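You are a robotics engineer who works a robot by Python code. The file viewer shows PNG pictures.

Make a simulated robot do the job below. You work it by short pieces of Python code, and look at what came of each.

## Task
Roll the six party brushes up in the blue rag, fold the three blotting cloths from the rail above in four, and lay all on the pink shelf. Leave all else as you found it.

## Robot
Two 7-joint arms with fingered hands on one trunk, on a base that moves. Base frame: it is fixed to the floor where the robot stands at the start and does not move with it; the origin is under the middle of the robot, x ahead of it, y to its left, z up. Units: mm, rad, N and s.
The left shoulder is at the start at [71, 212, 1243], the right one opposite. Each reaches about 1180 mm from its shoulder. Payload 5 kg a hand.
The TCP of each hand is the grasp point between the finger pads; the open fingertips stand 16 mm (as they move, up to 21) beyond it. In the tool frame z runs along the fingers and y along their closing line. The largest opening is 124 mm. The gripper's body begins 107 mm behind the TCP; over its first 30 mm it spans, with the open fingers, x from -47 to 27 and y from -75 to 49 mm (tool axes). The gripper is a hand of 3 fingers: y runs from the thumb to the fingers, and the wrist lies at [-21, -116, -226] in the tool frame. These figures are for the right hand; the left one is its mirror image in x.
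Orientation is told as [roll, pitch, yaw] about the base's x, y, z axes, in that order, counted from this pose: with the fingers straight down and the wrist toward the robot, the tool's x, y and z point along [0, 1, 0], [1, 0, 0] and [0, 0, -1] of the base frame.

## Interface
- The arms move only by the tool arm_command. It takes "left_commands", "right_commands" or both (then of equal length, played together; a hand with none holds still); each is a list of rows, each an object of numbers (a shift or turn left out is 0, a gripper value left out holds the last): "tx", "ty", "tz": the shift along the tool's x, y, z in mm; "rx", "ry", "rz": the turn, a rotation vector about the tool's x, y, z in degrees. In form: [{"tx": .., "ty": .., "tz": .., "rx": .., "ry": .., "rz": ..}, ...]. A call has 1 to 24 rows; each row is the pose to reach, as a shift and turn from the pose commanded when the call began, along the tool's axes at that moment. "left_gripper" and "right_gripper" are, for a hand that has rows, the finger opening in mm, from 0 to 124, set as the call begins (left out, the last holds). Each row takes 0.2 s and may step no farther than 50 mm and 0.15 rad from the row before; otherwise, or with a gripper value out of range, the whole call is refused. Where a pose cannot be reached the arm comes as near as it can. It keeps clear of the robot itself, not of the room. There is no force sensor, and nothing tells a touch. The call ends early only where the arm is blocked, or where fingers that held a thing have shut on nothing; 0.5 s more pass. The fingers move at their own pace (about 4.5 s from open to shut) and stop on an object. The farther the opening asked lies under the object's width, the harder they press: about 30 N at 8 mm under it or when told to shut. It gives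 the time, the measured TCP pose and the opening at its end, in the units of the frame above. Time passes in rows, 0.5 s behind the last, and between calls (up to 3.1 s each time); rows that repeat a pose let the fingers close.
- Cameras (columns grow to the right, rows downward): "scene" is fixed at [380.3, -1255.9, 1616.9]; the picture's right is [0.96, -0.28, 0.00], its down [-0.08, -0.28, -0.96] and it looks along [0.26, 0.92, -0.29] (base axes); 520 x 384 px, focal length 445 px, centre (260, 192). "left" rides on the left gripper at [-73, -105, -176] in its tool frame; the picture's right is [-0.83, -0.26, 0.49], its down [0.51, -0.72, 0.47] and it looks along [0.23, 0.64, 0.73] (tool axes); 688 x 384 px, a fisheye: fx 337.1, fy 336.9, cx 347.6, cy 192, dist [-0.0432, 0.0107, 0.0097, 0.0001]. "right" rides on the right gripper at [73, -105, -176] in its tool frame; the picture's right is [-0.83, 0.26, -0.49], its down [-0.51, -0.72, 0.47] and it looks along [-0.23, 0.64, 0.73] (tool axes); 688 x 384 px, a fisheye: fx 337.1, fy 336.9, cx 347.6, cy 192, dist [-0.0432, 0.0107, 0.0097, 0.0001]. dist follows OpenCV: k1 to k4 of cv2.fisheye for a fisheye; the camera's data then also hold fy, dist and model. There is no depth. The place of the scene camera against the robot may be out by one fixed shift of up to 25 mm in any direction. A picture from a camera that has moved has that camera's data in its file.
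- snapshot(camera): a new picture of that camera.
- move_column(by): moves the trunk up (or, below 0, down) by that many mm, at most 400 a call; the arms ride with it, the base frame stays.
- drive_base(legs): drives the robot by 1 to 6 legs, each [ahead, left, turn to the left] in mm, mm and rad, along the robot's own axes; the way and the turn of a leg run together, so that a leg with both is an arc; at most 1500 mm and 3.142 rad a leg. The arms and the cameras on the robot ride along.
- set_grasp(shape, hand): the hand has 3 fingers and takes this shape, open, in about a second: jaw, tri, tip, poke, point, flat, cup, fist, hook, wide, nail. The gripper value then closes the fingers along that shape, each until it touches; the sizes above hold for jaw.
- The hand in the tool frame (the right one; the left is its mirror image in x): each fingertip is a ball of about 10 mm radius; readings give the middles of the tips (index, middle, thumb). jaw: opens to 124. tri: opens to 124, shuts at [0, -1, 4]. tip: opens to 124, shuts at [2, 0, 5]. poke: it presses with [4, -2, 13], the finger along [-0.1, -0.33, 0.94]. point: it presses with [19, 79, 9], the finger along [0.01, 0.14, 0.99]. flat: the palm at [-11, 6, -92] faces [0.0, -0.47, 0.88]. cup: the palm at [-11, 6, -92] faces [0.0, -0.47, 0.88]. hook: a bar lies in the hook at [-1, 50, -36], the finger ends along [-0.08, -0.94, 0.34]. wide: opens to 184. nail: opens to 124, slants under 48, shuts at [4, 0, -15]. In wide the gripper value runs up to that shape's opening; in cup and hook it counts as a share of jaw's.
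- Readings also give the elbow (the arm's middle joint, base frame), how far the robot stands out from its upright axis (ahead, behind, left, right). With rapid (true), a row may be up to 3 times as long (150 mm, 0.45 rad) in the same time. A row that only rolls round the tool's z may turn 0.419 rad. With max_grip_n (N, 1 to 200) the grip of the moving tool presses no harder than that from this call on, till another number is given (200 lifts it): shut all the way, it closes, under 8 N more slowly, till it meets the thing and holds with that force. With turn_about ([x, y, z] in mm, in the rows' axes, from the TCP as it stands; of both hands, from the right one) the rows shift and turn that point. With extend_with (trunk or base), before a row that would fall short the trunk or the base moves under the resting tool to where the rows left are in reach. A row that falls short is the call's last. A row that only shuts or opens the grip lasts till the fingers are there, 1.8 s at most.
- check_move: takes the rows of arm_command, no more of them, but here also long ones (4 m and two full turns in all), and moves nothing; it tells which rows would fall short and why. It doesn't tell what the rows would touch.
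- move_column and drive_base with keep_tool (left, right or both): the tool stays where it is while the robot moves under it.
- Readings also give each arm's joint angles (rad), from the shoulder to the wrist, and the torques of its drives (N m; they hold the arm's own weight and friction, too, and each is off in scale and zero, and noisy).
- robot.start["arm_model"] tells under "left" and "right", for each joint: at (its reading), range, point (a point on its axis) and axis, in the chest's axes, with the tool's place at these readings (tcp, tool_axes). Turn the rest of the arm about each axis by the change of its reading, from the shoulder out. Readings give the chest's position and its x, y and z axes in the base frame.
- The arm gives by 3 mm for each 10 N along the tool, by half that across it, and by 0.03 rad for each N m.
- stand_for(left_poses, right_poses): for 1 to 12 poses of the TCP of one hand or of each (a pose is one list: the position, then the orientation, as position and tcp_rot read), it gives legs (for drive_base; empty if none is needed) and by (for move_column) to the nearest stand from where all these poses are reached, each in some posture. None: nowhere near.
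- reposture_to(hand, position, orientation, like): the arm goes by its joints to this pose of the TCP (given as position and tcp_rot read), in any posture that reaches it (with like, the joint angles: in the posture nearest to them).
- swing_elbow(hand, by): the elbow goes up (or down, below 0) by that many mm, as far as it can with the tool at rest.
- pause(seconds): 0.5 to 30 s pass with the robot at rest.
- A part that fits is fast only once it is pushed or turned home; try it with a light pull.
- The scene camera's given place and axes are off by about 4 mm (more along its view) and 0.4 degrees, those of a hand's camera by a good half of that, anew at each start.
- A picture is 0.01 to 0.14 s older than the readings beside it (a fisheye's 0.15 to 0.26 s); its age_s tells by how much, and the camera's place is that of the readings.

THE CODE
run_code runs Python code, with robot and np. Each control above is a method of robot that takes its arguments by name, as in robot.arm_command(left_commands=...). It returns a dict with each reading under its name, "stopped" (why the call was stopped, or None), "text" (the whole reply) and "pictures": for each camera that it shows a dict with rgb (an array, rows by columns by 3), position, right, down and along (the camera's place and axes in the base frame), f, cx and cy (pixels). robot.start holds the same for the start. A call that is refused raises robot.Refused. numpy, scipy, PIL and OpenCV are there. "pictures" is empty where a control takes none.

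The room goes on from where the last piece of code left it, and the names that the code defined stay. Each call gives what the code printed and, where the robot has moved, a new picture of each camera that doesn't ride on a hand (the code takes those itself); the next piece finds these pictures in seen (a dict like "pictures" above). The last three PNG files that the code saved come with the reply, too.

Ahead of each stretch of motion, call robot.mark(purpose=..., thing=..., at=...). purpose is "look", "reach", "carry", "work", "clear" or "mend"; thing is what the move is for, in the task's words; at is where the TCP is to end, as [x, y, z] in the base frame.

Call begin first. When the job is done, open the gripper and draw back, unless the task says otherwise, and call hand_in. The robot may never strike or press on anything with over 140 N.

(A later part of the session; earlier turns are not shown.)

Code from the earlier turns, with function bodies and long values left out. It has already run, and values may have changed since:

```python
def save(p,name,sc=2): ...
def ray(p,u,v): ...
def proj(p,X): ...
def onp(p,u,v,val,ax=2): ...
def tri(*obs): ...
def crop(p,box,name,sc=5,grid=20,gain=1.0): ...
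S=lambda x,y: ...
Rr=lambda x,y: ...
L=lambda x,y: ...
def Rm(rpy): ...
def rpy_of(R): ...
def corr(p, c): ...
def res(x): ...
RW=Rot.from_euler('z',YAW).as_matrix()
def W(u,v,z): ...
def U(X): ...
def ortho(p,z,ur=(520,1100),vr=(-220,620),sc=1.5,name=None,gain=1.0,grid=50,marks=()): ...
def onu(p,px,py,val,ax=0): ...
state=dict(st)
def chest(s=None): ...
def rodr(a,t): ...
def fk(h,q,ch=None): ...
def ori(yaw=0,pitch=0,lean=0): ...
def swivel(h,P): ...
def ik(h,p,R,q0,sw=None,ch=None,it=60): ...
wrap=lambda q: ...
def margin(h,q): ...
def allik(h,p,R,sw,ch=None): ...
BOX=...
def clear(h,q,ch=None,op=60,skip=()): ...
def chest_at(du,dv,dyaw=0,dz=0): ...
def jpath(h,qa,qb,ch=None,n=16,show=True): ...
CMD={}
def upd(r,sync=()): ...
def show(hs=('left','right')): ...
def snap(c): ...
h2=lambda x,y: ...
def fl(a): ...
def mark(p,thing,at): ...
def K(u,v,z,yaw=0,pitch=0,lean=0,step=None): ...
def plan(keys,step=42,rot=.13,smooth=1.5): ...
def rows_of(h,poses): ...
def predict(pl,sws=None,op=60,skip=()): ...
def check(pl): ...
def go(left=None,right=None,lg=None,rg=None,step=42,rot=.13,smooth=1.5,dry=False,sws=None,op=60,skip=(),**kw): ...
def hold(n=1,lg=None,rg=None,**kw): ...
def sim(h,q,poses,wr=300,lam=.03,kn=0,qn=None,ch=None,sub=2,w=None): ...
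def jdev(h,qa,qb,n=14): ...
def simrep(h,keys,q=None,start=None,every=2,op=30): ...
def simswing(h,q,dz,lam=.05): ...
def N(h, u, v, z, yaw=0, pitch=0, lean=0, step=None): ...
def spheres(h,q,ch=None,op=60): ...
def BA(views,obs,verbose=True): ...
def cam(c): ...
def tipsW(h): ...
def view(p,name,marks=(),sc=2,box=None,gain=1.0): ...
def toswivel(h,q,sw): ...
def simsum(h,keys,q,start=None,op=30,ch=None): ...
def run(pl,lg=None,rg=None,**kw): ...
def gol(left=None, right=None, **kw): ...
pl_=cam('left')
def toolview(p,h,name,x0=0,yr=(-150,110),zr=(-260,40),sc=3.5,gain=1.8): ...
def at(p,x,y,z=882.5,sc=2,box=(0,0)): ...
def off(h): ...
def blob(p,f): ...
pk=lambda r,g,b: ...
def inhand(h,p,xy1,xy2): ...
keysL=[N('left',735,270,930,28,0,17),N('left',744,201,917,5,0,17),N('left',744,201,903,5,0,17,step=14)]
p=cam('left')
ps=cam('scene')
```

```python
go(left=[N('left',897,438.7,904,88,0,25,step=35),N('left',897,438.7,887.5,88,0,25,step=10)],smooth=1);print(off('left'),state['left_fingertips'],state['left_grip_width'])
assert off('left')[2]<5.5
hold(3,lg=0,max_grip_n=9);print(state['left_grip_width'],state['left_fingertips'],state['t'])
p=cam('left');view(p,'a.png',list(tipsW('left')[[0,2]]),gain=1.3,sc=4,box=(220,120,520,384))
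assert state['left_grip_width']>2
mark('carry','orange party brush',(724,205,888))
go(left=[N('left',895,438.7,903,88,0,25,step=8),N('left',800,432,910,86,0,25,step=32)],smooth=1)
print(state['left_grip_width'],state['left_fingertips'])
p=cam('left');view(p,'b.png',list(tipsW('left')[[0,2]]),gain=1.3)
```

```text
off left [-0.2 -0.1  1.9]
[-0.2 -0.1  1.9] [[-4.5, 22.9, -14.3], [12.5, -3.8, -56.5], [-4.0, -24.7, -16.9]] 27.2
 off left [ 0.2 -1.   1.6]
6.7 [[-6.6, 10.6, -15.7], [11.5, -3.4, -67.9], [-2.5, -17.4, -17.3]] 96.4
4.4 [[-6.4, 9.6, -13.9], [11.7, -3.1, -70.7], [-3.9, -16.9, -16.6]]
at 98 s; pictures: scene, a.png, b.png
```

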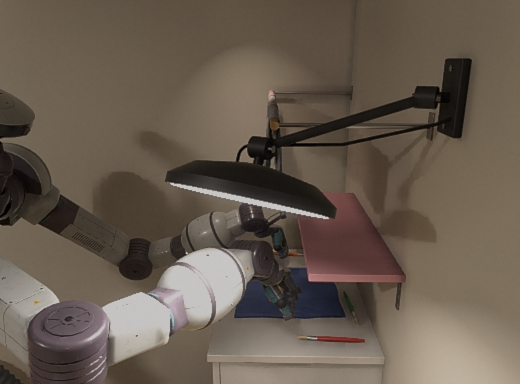

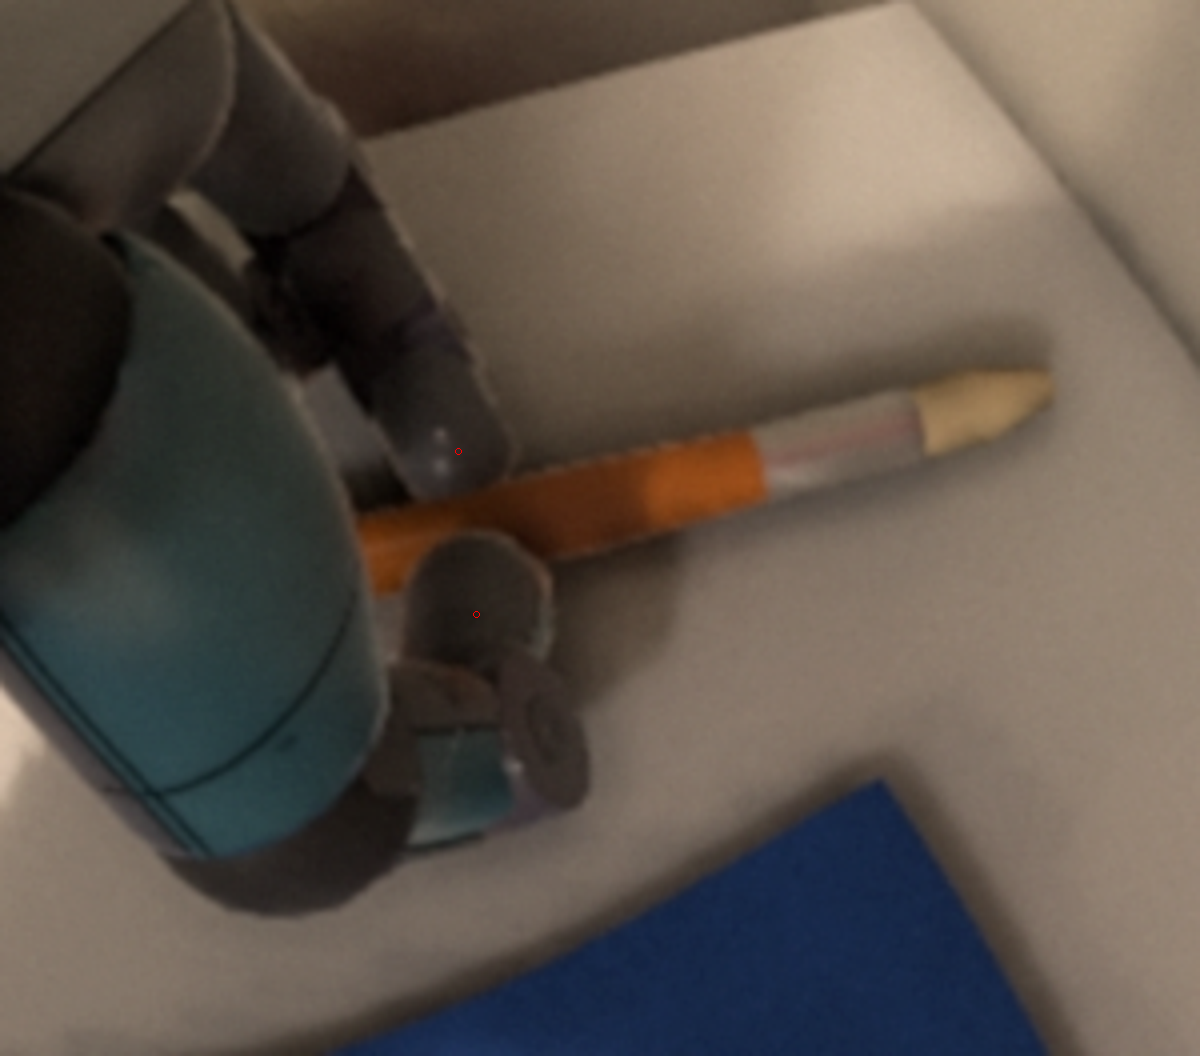

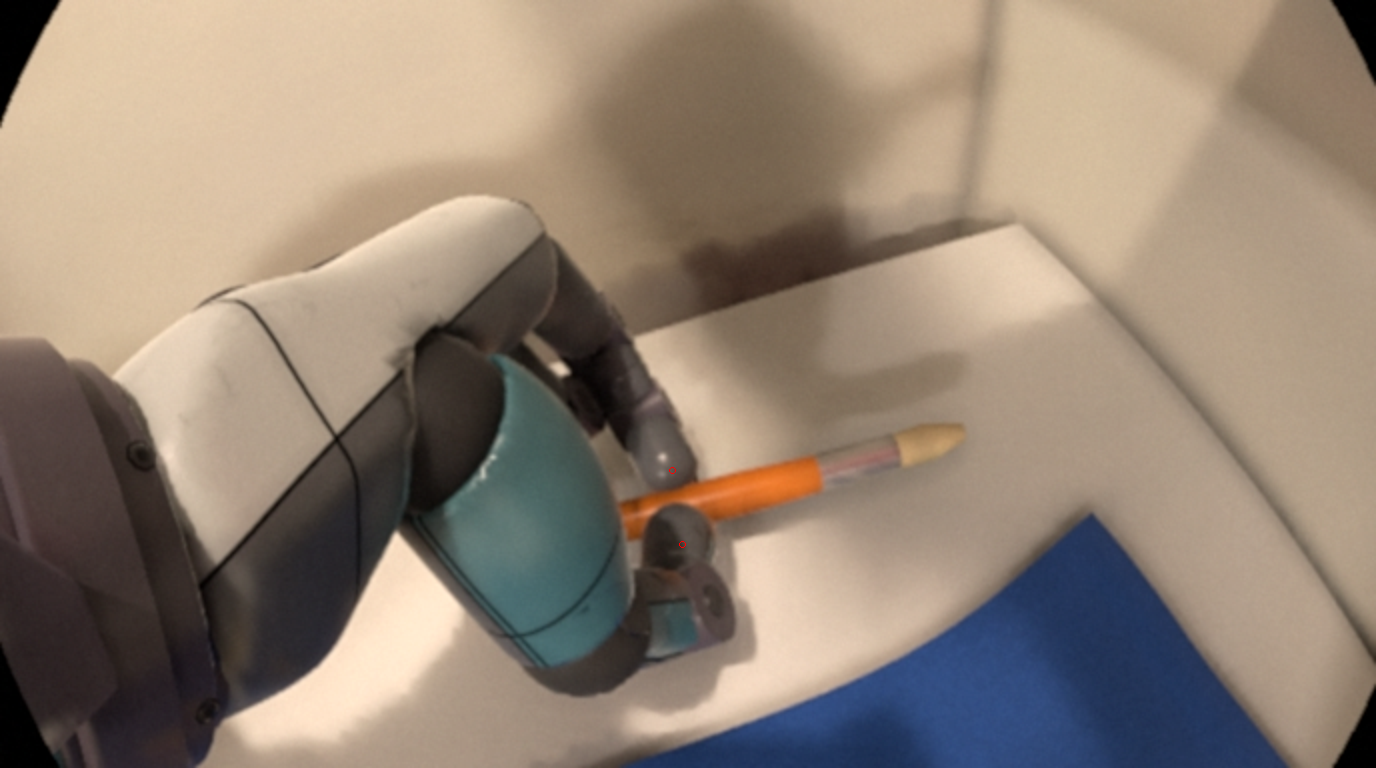

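```python
inhand('left',p,(964,434),(622,521))
gol(left=[N('left',750,380,932,62,0,25),N('left',722,215,920,6,0,25)]);print(off('left'),state['left_grip_width'])
p=cam('left');view(p,'a.png',gain=1.3);ortho(p,886,ur=(600,1040),vr=(-120,400),sc=2.2,name='b.png',gain=1.3)
```

```text
tips mid [801.1 428.3 911.2] [898.3 419.4 905.2] [783.8 433.  905.2] dir 83.2 dist to end 97.6
left model sw 31 dq [-0. -0.  0. -0.  0.  0. -0.]
[ 0.5 -0.4  0.3] 3.4
at 101 s; pictures: scene, a.png, b.png
```

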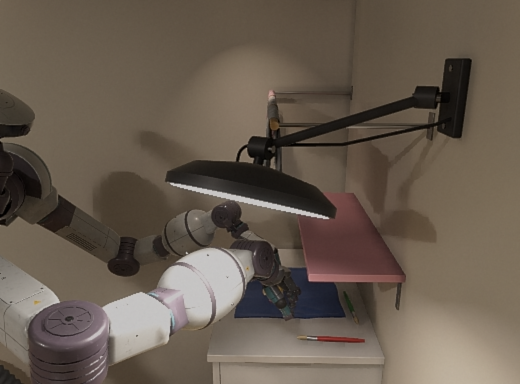

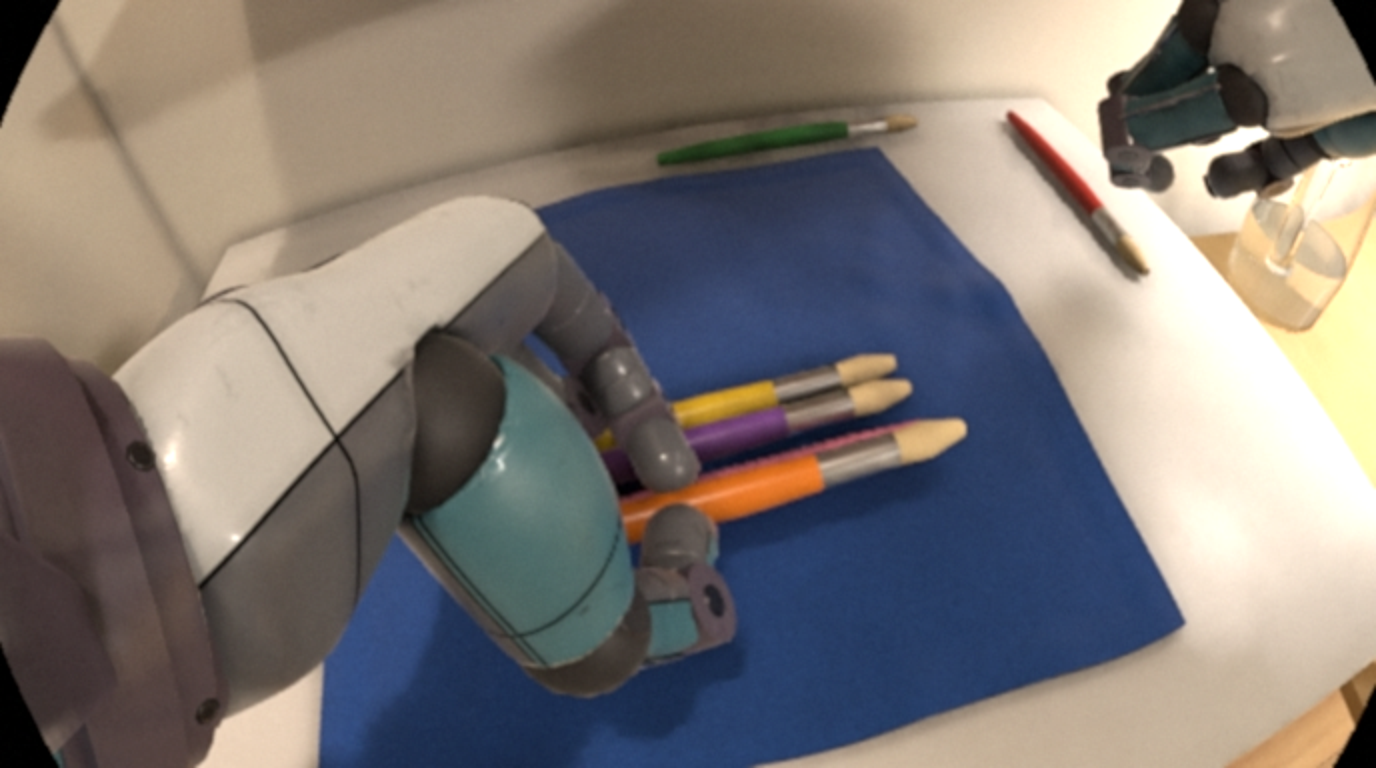

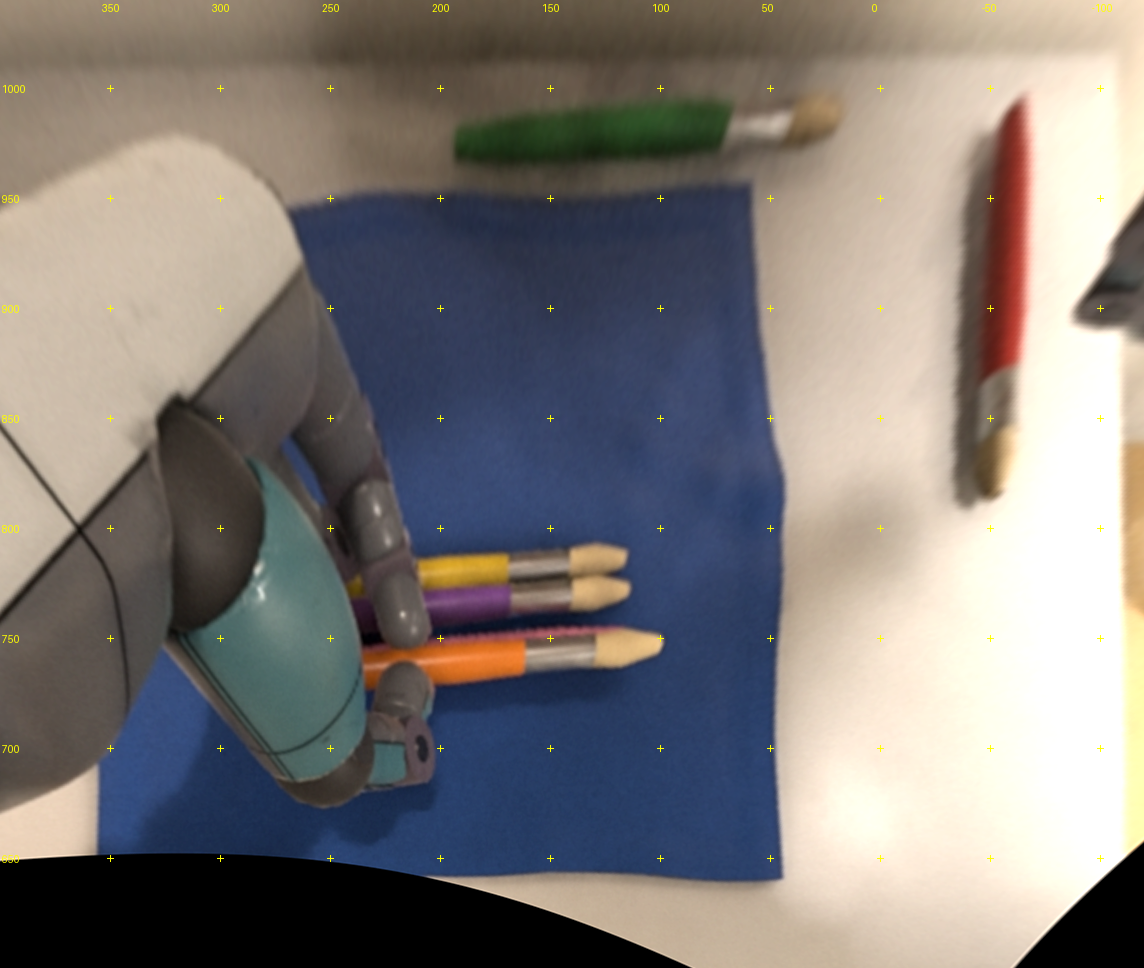

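```python
go(left=[N('left',732,214,906,6.5,0,25)],step=12,smooth=1)
mark('clear','orange party brush',(560,400,950))
run({'left':[CMD['left']]*2},lg=20)
kL=[N('left',730,217,930,6,0,25,step=25),N('left',660,320,960,15,5,15),N('left',570,390,960,20,10,5)]
kR=[N('right',805,-45,950,82,0,33),N('right',825,-52,925,85,0,36),N('right',850,-55,912,86.6,0,37)]
print(simsum('left',kL,state['left_joint angles'])[:3],simsum('right',kR,state['right_joint angles'])[:3])
mark('reach','red party brush',(912,-58,876))
gol(left=kL,right=kR)
show()
p=cam('right');view(p,'a.png',[(818.2,-53,882.5),(878.1,-56.7,882.5),(900,-58,882.5)]+list(tipsW('right')[[0,2]]),gain=1.2)
pl_=cam('left');ortho(pl_,886,ur=(600,1040),vr=(-120,400),sc=2.2,name='b.png',gain=1.3)
```

```text
((-34, 'elbow', 'leftwall'), 0.36, 45) ((30, 'wrist', 'shelf'), 0.97, 85)
!! ['stopped in row 9 (left hand): the arm was blocked; the commanded pose is now the measured one']
STOPPED stopped in row 9 (left hand): the arm was blocked; the commanded pose is now the measured one
Traceback (most recent call last):
  File "code59", line 9, in <module>
    gol(left=kL,right=kR)
    ~~~^^^^^^^^^^^^^^^^^^
  File "code39", line 7, in gol
    r=run(pl,**kw)
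  File "code37", line 14, in run
    upd(r,list(pl));print('STOPPED',r['stopped']);raise RuntimeError('stopped')
                                                  ^^^^^^^^^^^^^^^^^^^^^^^^^^^^^
RuntimeError: stopped
at 106 s; pictures: scene
```

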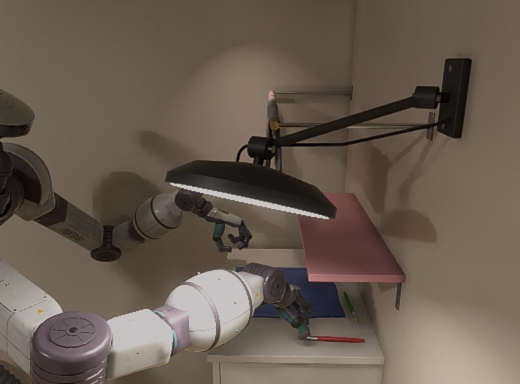

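```python
show();print(state['left_joint torques'])
r=robot.check_move(left_commands=[{'tz':0}],right_commands=[{'tz':0}]);print(r['text'])
print((tipsW('left')@RW.T).round(1),(tipsW('right')@RW.T).round(1))
p=cam('right');view(p,'a.png',[(818.2,-53,882.5),(878.1,-56.7,882.5),(900,-58,882.5)]+list(tipsW('right')[[0,2]]),gain=1.2)
pl_=cam('left');view(pl_,'b.png',gain=1.3)
```

```text
left tcp [620.4 352.1 946.2] ypl [17.6  7.8 10.6] w 20.6 q [ 0.92  0.65 -0.26  2.05  0.52 -1.47  0.68] sw 40 elb [112. 498. 909.] (-6, 'elbow', 'leftwall')
right tcp [848.8 -54.3 908.7] ypl [85.7 -0.  36.4] w 25.3 q [ 1.73  0.8  -1.41  1.55  1.25 -0.64 -0.75] sw 84 elb [ 426. -486. 1141.] (39, 'wrist', 'shelf')
t 106.3 stopped stopped in row 9 (left hand): the arm was blocked; the commanded pose is now the measured one base [-78.3, -7.9, -0.133] chest [-26.0, -18.1, 1252.5] [-438.0, 126.0]
[23.41, 16.4, 16.02, 10.9, -0.28, 1.0, 0.47]
every row is in reach
left fingertips at the last pose, as now bent (base frame): [[715.0, 152.0, 963.0], [685.0, 176.0, 999.0], [674.0, 154.0, 959.0]]
right fingertips at the last pose, as now bent (base frame): [[791.0, -277.0, 918.0], [772.0, -297.0, 963.0], [775.0, -319.0, 921.0]]
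[[714.7 151.5 963.9]
 [684.4 175.5 999. ]
 [673.9 153.9 959.9]] [[ 791.1 -276.5  918.3]
 [ 771.5 -297.7  962.2]
 [ 775.3 -318.7  920.6]]
at 106 s; pictures: scene, a.png, b.png
```

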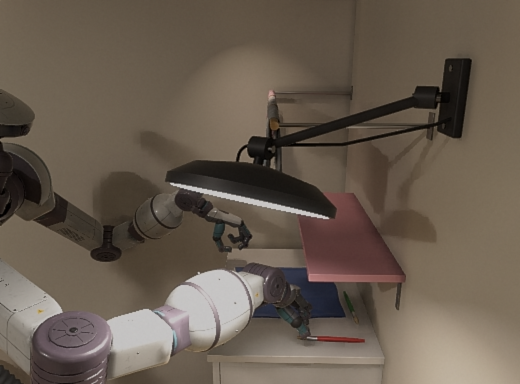

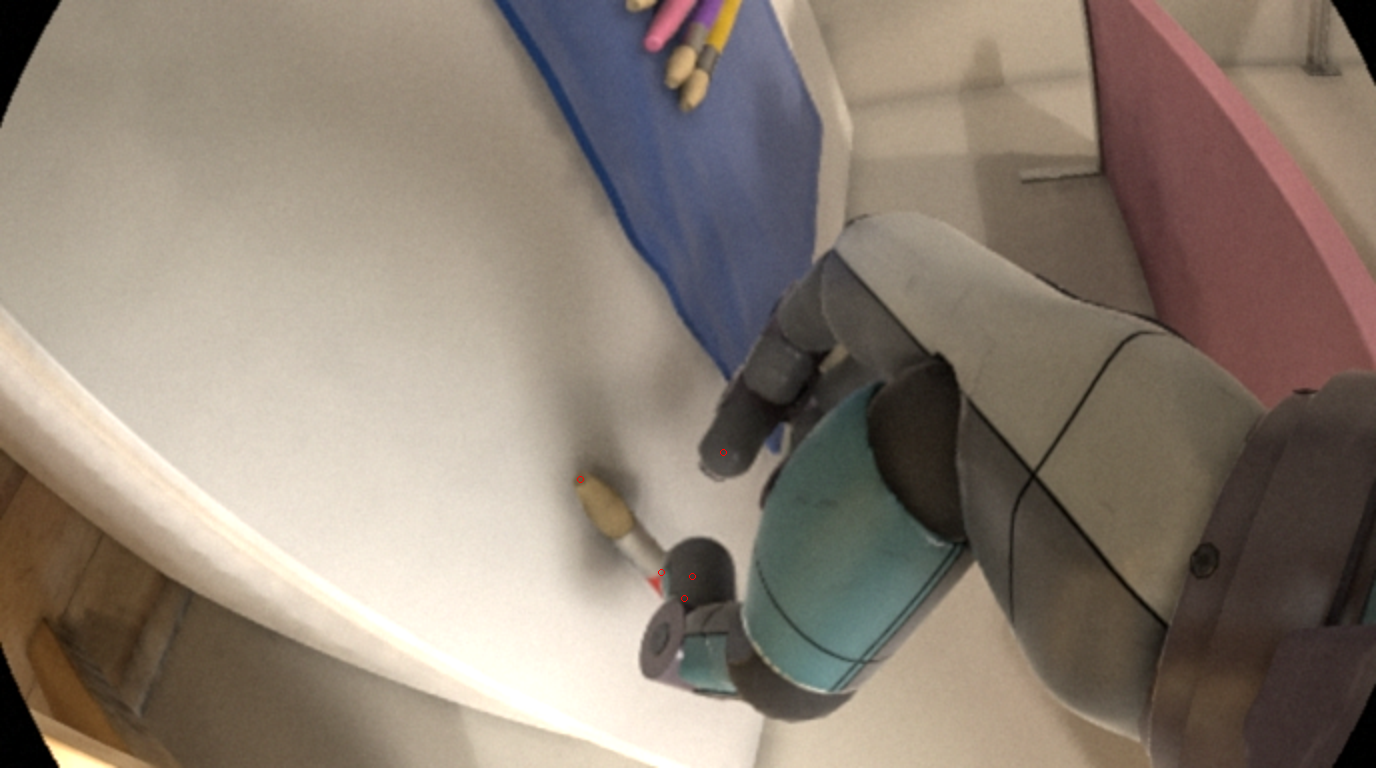

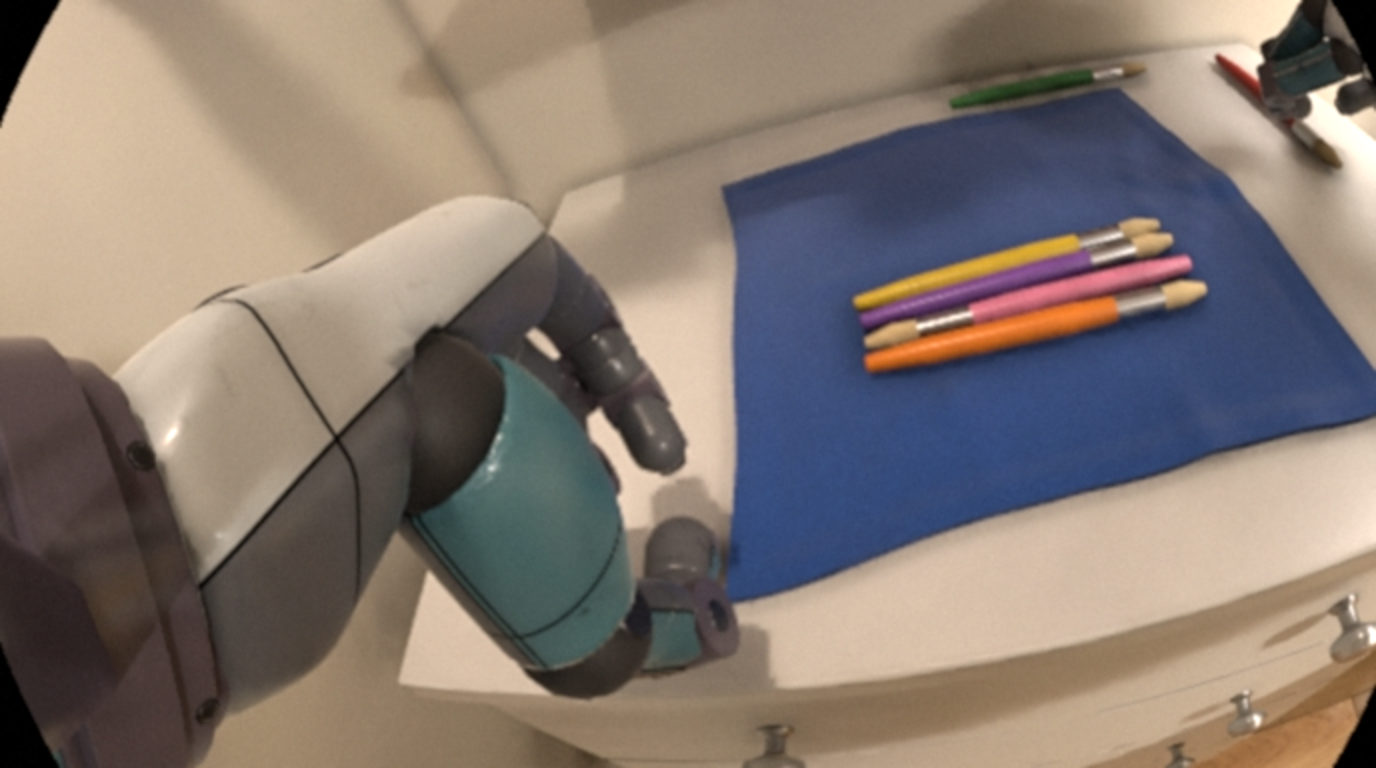

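```python
def clear2(h,q,op,ch=None):
    best=(1e9,'','')
    for n,c,r in spheres(h,q,ch,op):
        c=U(c)
        for b,(lo,hi) in BOX.items():
            if n in('knuckle','thumb') and b in('table',)+tuple(SOFT): continue
            d=np.linalg.norm(np.maximum(0,np.maximum(np.array(lo)-c,c-np.array(hi))))-r
            if d<best[0]:best=(round(d),n,b)
    return best
SOFT=[]
def armarm(ql,qr,op=40):
    best=(1e9,)
    for n,c,r in spheres('left',ql,None,op):
        for m,d,s in spheres('right',qr,None,op):
            best=min(best,(round(np.linalg.norm(c-d)-r-s),n,m))
    return best
def vet(pl,op=40,quiet=False):
    n=len(next(iter(pl.values())));Q={};rep={};worst=1e9
    for h in('left','right'):
        q=np.array(state[h+'_joint angles']);Q[h]=sim(h,q,pl[h]) if h in pl else np.array([q]*n)
        if h in pl:
            cl=min(clear2(h,qq,op)+(i,) for i,qq in enumerate(Q[h]));mg=min((round(float(margin(h,qq).min()),2),int(margin(h,qq).argmin())+1) for qq in Q[h])
            err=max(np.linalg.norm(fk(h,qq)[0]-p[0]) for qq,p in zip(Q[h],pl[h]))
            rep[h]=(cl,'marg',mg,'sw',round(swivel(h,fk(h,Q[h][-1])[2])),'err',round(err));worst=min(worst,cl[0])
    aa=min(armarm(a,b,op)+(i,) for i,(a,b) in enumerate(zip(Q['left'],Q['right'])))
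    if not quiet: print(' vet',n,'rows',rep,'arms',aa)
    return worst,aa[0],Q
def mv(left=None,right=None,dry=False,need=15,needaa=5,op=40,**kw):
    keys={h:k for h,k in(('left',left),('right',right)) if k}
    pk={k:kw.pop(k) for k in('step','rot','smooth') if k in kw}
    pl=plan(keys,**pk);w,aa,Q=vet(pl,op)
    if dry: check(pl);return pl,Q
    assert w>=need and aa>=needaa,'too close, not moved'
    return run(pl,**kw)
mark('mend','left elbow (touched the side wall)',tuple(U(state['left_position'])))
q_=toswivel('left',state['left_joint angles'],14)
dz=fk('left',q_)[2][3][2]-fk('left',state['left_joint angles'])[2][3][2]
r=upd(robot.swing_elbow(hand='left',by=float(dz)));show(['left'])
mv(left=[K(660,450,985,12,8,0)],right=[N('right',897,-58.5,903,86.6,0,37)],dry=True);
```

```text
swing to 14 [ 0.87  0.27  0.03  2.05  0.31 -1.63  0.31] dz -76 margin 0.38
left tcp [619.7 353.6 945.9] ypl [17.8  7.7 10.6] w 20.6 q [ 0.87  0.29  0.02  2.05  0.32 -1.63  0.33] sw 15 elb [148. 359. 835.] (108, 'thumb', 'table')
t 108.0 stopped None base [-78.3, -7.8, -0.133] chest [-25.7, -16.8, 1252.6] [-438.0, 126.0]
 vet 5 rows {'left': ((63, 'elbow', 'leftwall', 4), 'marg', (0.38, 6), 'sw', 20, 'err', 0), 'right': ((5, 'wrist', 'shelf', 3), 'marg', (0.98, 4), 'sw', 83, 'err', 0)} arms (377, 'cam', 'palm', 0)
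 check: every row is in reach
left fingertips at the last pose, as now bent (base frame): [[781.0, 229.0, 1001.0], [753.0, 249.0, 1041.0], [740.0, 235.0, 998.0]]
right fingertips at the last pose, as now bent (base frame): [[847.0, -299.0, 903.0], [828.0, -320.0, 947.0], [832.0, -342.0, 906.0]]
at 108 s; pictures: scene
```

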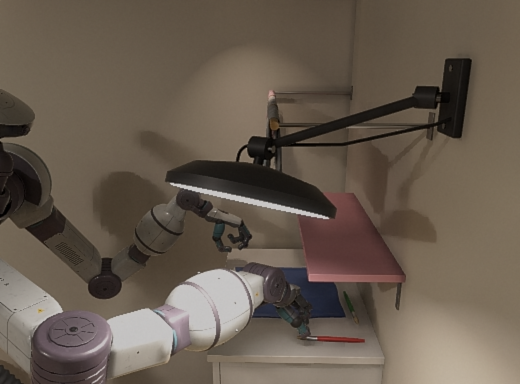

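```python
a=at(p,582,477);b=at(p,659,583);print(a,b)
mark('reach','red party brush',(910,-59,876))
mv(left=[K(645,415,970,14,8,4),K(660,450,985,12,8,0)],right=[N('right',870,-57.5,900,86.6,0,40,step=20),N('right',896,-59,893,86.6,0,40,step=15)],rg=26)
print(off('right'),state['right_fingertips'])
p=cam('right');view(p,'a.png',[(818.2,-53,882.5),(896,-59,882.5)]+list(tipsW('right')[[0,2]]),gain=1.2,sc=4,box=(200,120,500,384))
ps=cam('scene');view(ps,'b.png',sc=7,box=(230,240,400,370),gain=1.3)
```

```text
[818.4 -52.  882.5] [878.5 -60.8 882.5]
 vet 6 rows {'left': ((63, 'elbow', 'leftwall', 5), 'marg', (0.38, 6), 'sw', 20, 'err', 0), 'right': ((21, 'wrist', 'shelf', 5), 'marg', (0.98, 4), 'sw', 84, 'err', 0)} arms (376, 'cam', 'palm', 0)
[-0.1  0.8 -0.3] [[4.7, 23.3, -15.1], [-12.8, -4.4, -57.0], [2.8, -22.6, -16.9]]
at 110 s; pictures: scene, a.png, b.png
```

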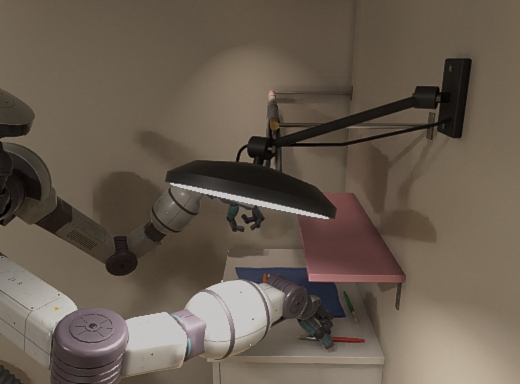

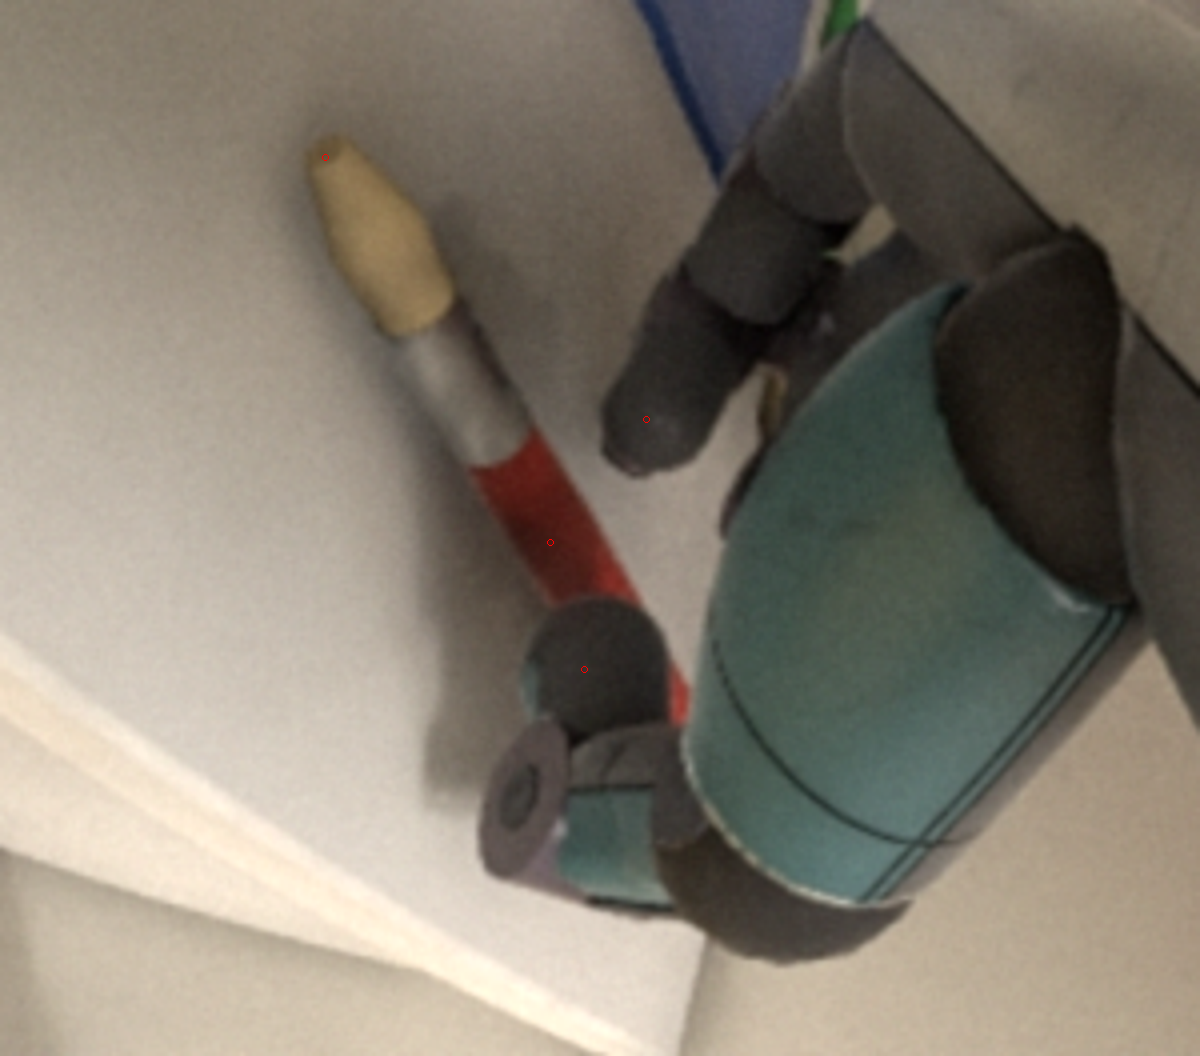

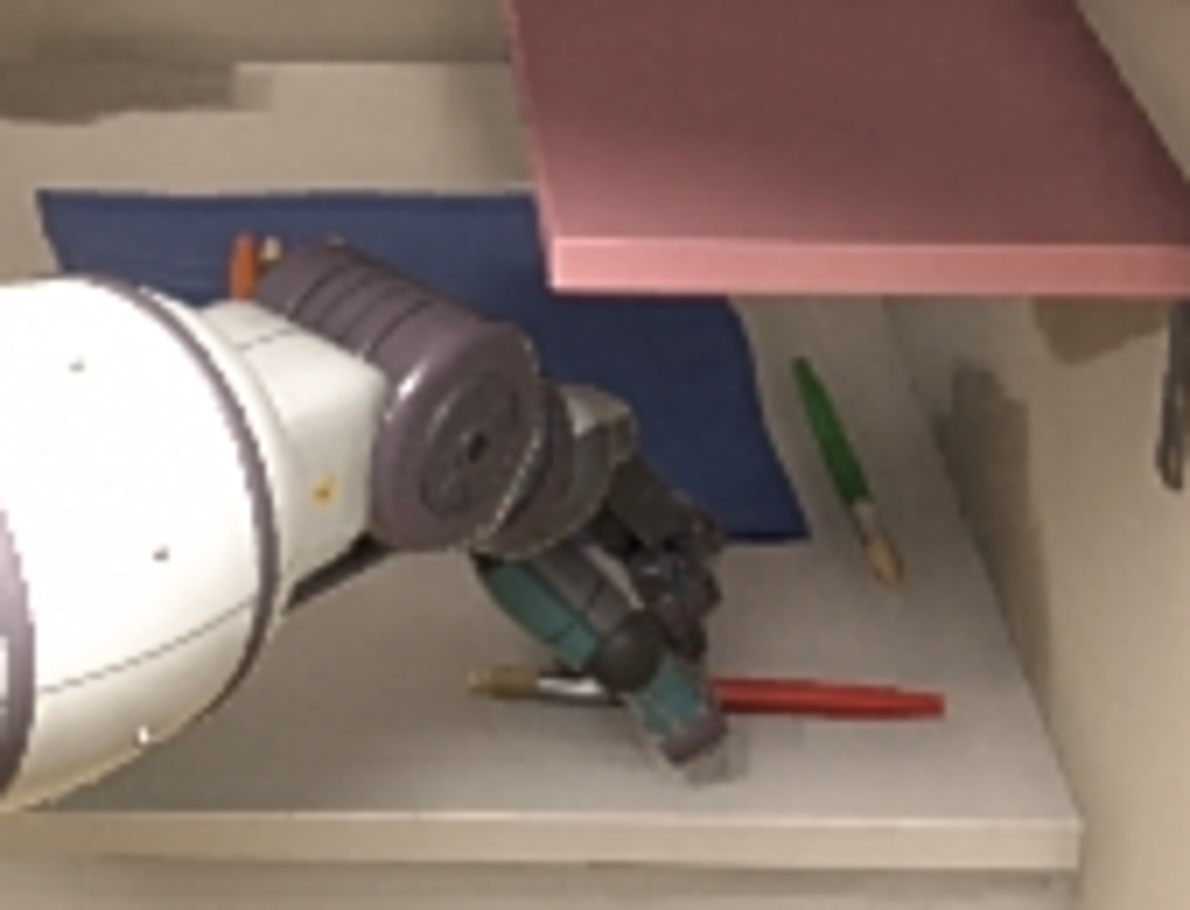

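```python
mv(right=[N('right',900,-59.3,886.5,86.6,0,40,step=8)],smooth=1);print(off('right'),state['right_fingertips'],state['right_grip_width'])
assert off('right')[2]<5.5
hold(3,rg=0,max_grip_n=9);print(state['right_grip_width'],state['right_fingertips'],state['t'])
p=cam('right');view(p,'a.png',list(tipsW('right')[[0,2]]),gain=1.3,sc=4,box=(200,120,500,384))
assert state['right_grip_width']>2
mark('carry','red party brush',(715,190,890))
mv(right=[N('right',894,-59,900,86.6,0,40,step=8),N('right',830,-50,920,84,0,40,step=30)],smooth=1,need=10)
print(state['right_grip_width'],state['right_fingertips'])
p=cam('right');view(p,'b.png',list(tipsW('right')[[0,2]]),gain=1.3)
```

```text
vet 2 rows {'right': ((24, 'wrist', 'shelf', 0), 'marg', (1.11, 2), 'sw', 84, 'err', 0)} arms (458, 'cam', 'palm', 0)
[0.3 1.3 1.1] [[4.7, 23.3, -15.1], [-12.8, -4.4, -57.0], [2.8, -22.6, -16.9]] 26.4
 off right [0.2 0.7 1.6]
8.2 [[5.6, 12.9, -15.1], [-12.9, -4.8, -67.9], [3.3, -14.7, -16.0]] 112.8
 vet 6 rows {'right': ((18, 'wrist', 'shelf', 2), 'marg', (0.9, 4), 'sw', 84, 'err', 0)} arms (403, 'cam', 'palm', 5)
6.7 [[5.6, 12.9, -15.1], [-13.2, -3.3, -66.1], [3.6, -15.4, -15.6]]
at 114 s; pictures: scene, a.png, b.png
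```

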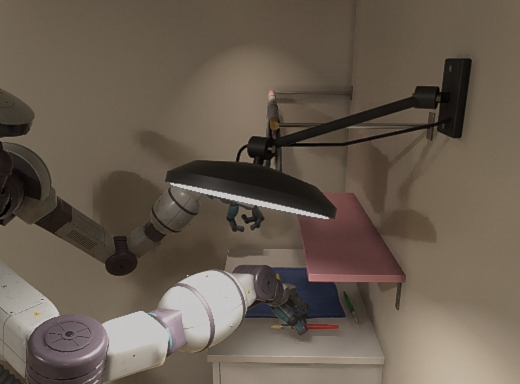

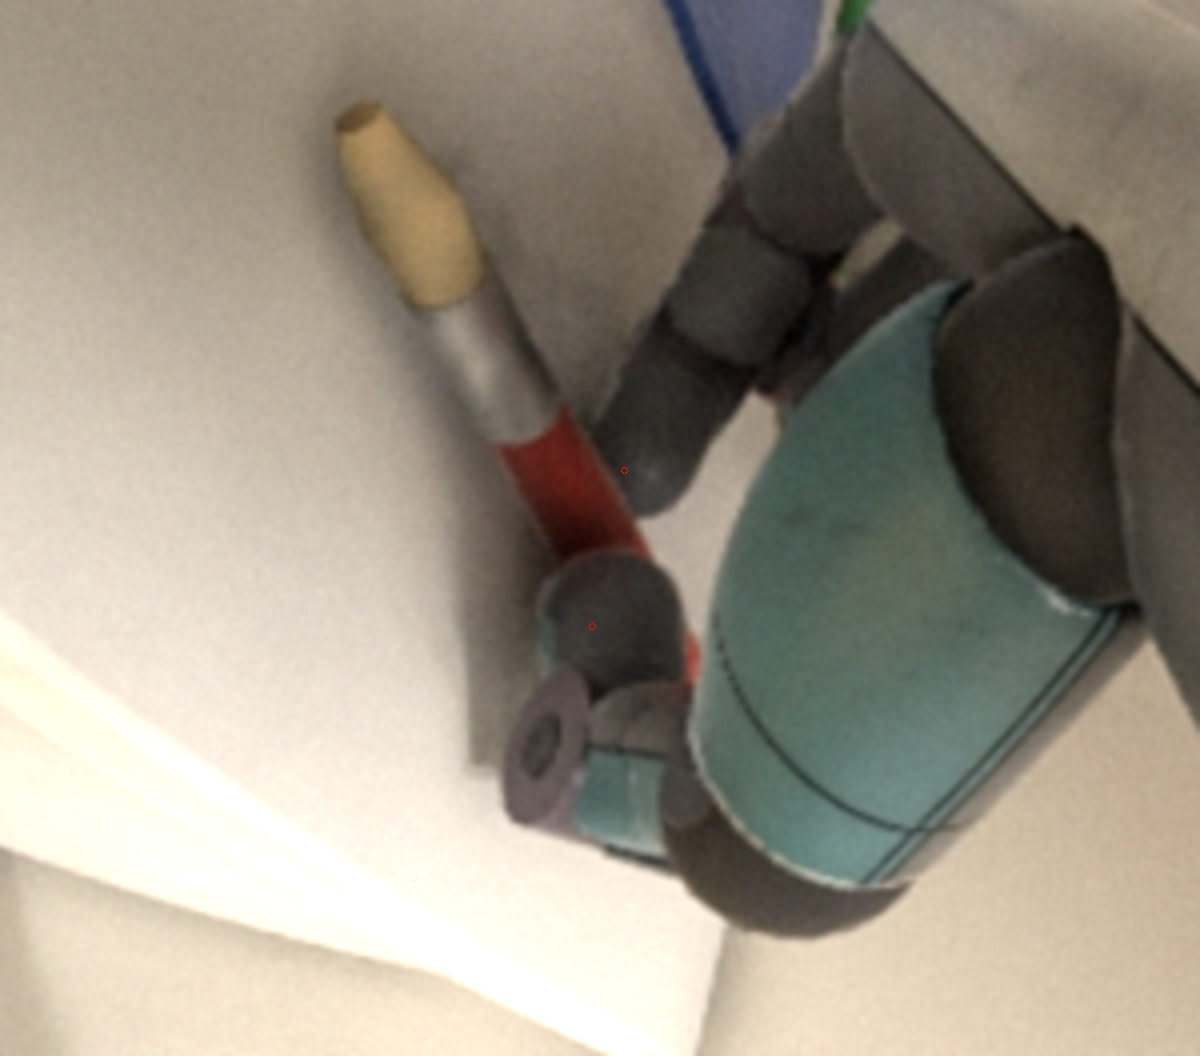

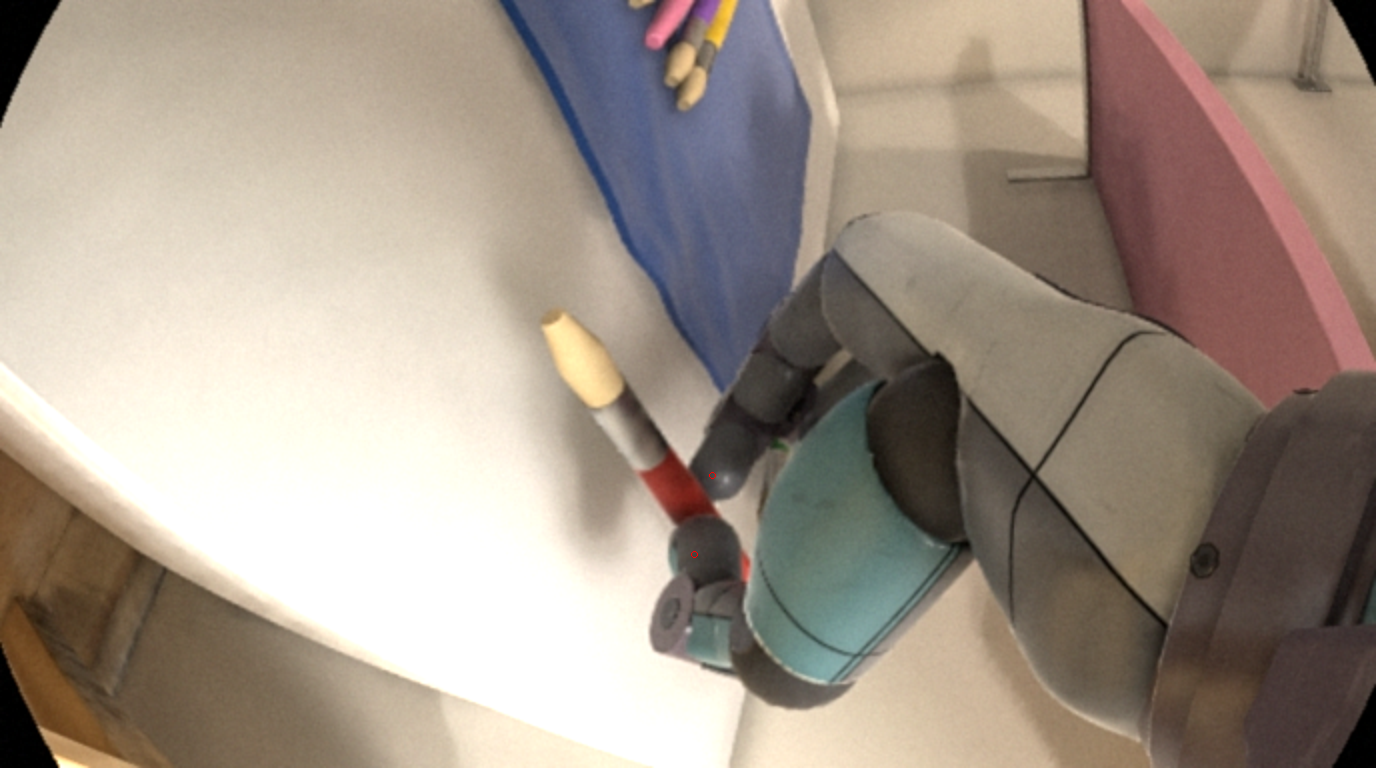

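```python
print('orange',at(pl_,868,363,886),at(pl_,1207,291,886),'yellow',at(pl_,855,303,886),at(pl_,1159,225,886))
inhand('right',p,(688,512),(553,319))
kR=[N('right',745,60,935,45,0,40),N('right',714,205,922,6,0,40),N('right',714,210,905,4.5,0,40,step=12)]
mv(right=kR,dry=True);
```

```text
orange [730.6 293.4 886. ] [731.1 111.5 886. ] yellow [775.  295.3 886. ] [788. 113. 886.]
tips mid [829.  -51.  920.4] [830.3 -50.1 914.4] [745.8 -47.5 914.4] dir 88.2 dist to end 1.6
 vet 14 rows {'right': ((69, 'wrist', 'shelf', 0), 'marg', (0.06, 6), 'sw', 63, 'err', 0)} arms (8, 'cam', 'wrist', 11)
 check: every row is in reach
right fingertips at the last pose, as now bent (base frame): [[758.0, -11.0, 904.0], [746.0, 11.0, 956.0], [730.0, -6.0, 907.0]]
at 114 s; pictures: scene
```

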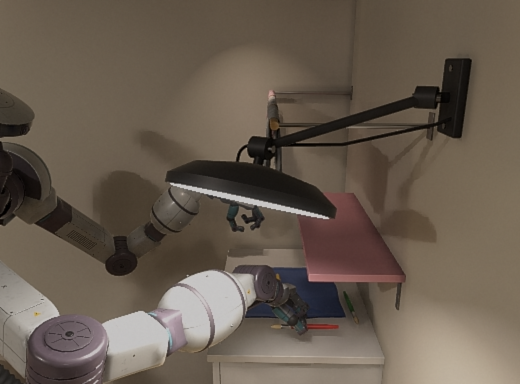

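```python
kR=[N('right',745,60,935,45,0,39),N('right',716,205,922,2,0,36),N('right',716,210,905,0,0,36,step=12)]
mv(right=kR);print(off('right'),state['right_grip_width'])
p=cam('right');view(p,'a.png',gain=1.3)
mark('clear','red party brush',(730,170,950))
run({'right':[CMD['right']]*2},rg=20)
mv(right=[N('right',716,208,928,0,0,35,step=25),N('right',750,130,965,0,10,10)])
p=cam('right');view(p,'b.png',gain=1.3)
r=upd(robot.set_grasp(shape='tip',hand='right'));print(state['right_fingertips'],state['right_grip_width'])
show(['right'])
```

```text
vet 15 rows {'right': ((68, 'wrist', 'shelf', 0), 'marg', (0.05, 6), 'sw', 62, 'err', 0)} arms (11, 'cam', 'wrist', 12)
[-0.1  0.8  1.5] 6.0
 vet 7 rows {'right': ((63, 'palm', 'shelf', 6), 'marg', (0.06, 6), 'sw', 60, 'err', 0)} arms (9, 'cam', 'wrist', 1)
[[-0.4, 71.2, 3.0], [-13.1, -3.9, -56.5], [0.8, -70.3, 3.4]] 118.5
right tcp [752.2 124.5 951. ] ypl [-0.   9.6 10.3] w 118.5 q [ 1.56  0.29 -1.12  1.63  0.26 -1.73  1.08] sw 60 elb [ 468. -264. 1042.] (63, 'palm', 'shelf')
t 122.9 stopped None base [-78.3, -7.9, -0.133] chest [-25.7, -17.4, 1252.8] [-438.0, 126.0]
at 123 s; pictures: scene, a.png, b.png
```

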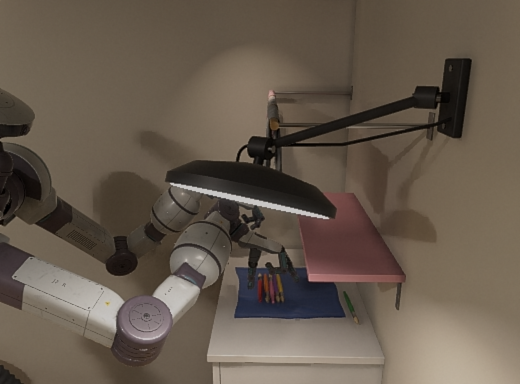

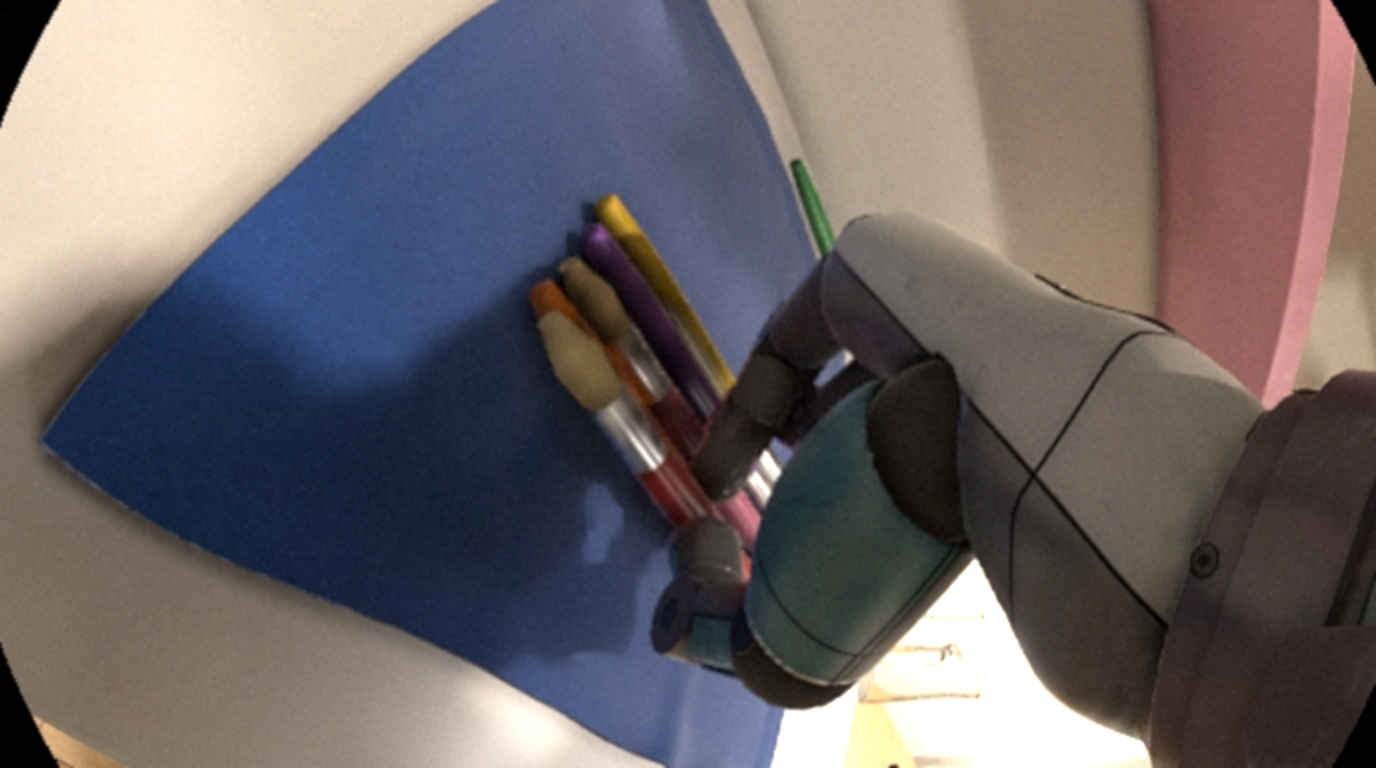

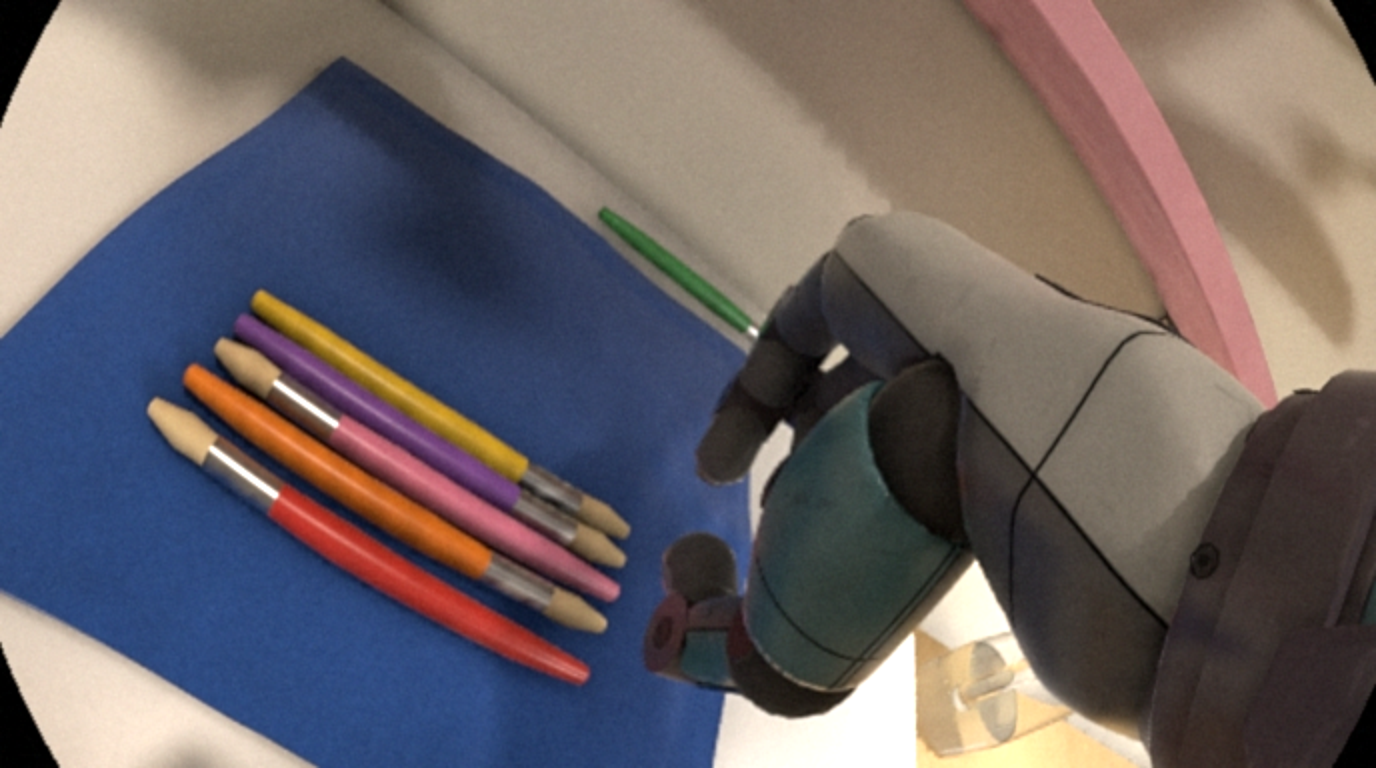

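```python
def T(h,u,v,z,yaw=0,pitch=0,lean=0,step=None):
    R=ori(yaw,pitch,lean);return (W(u,v,z)-R@np.array([1.5 if h=='right' else -1.5,0,4.5]),R,step)
mark('reach','green party brush',(985,115,888))
kR=[T('right',830,120,935,2,16,-18,step=20),T('right',890,115,918,3,18,-34,step=20)]
mv(right=kR,rg=24)
print(state['right_fingertips'],state['right_grip_width'])
ps=cam('scene');view(ps,'a.png',list(tipsW('right')[[0,2]]),sc=7,box=(220,220,400,360),gain=1.5)
p=cam('right');view(p,'b.png',list(tipsW('right')[[0,2]]),gain=1.3)
pl_=cam('left');view(pl_,'c.png',gain=1.3)
```

```text
vet 9 rows {'right': ((41, 'palm', 'shelf', 3), 'marg', (0.32, 6), 'sw', 53, 'err', 0)} arms (107, 'cam', 'cam', 0)
[[2.2, 20.9, 5.0], [-12.8, -3.9, -57.9], [0.0, -22.3, 3.2]] 26.9
at 125 s; pictures: scene, a.png, b.png, c.png
```

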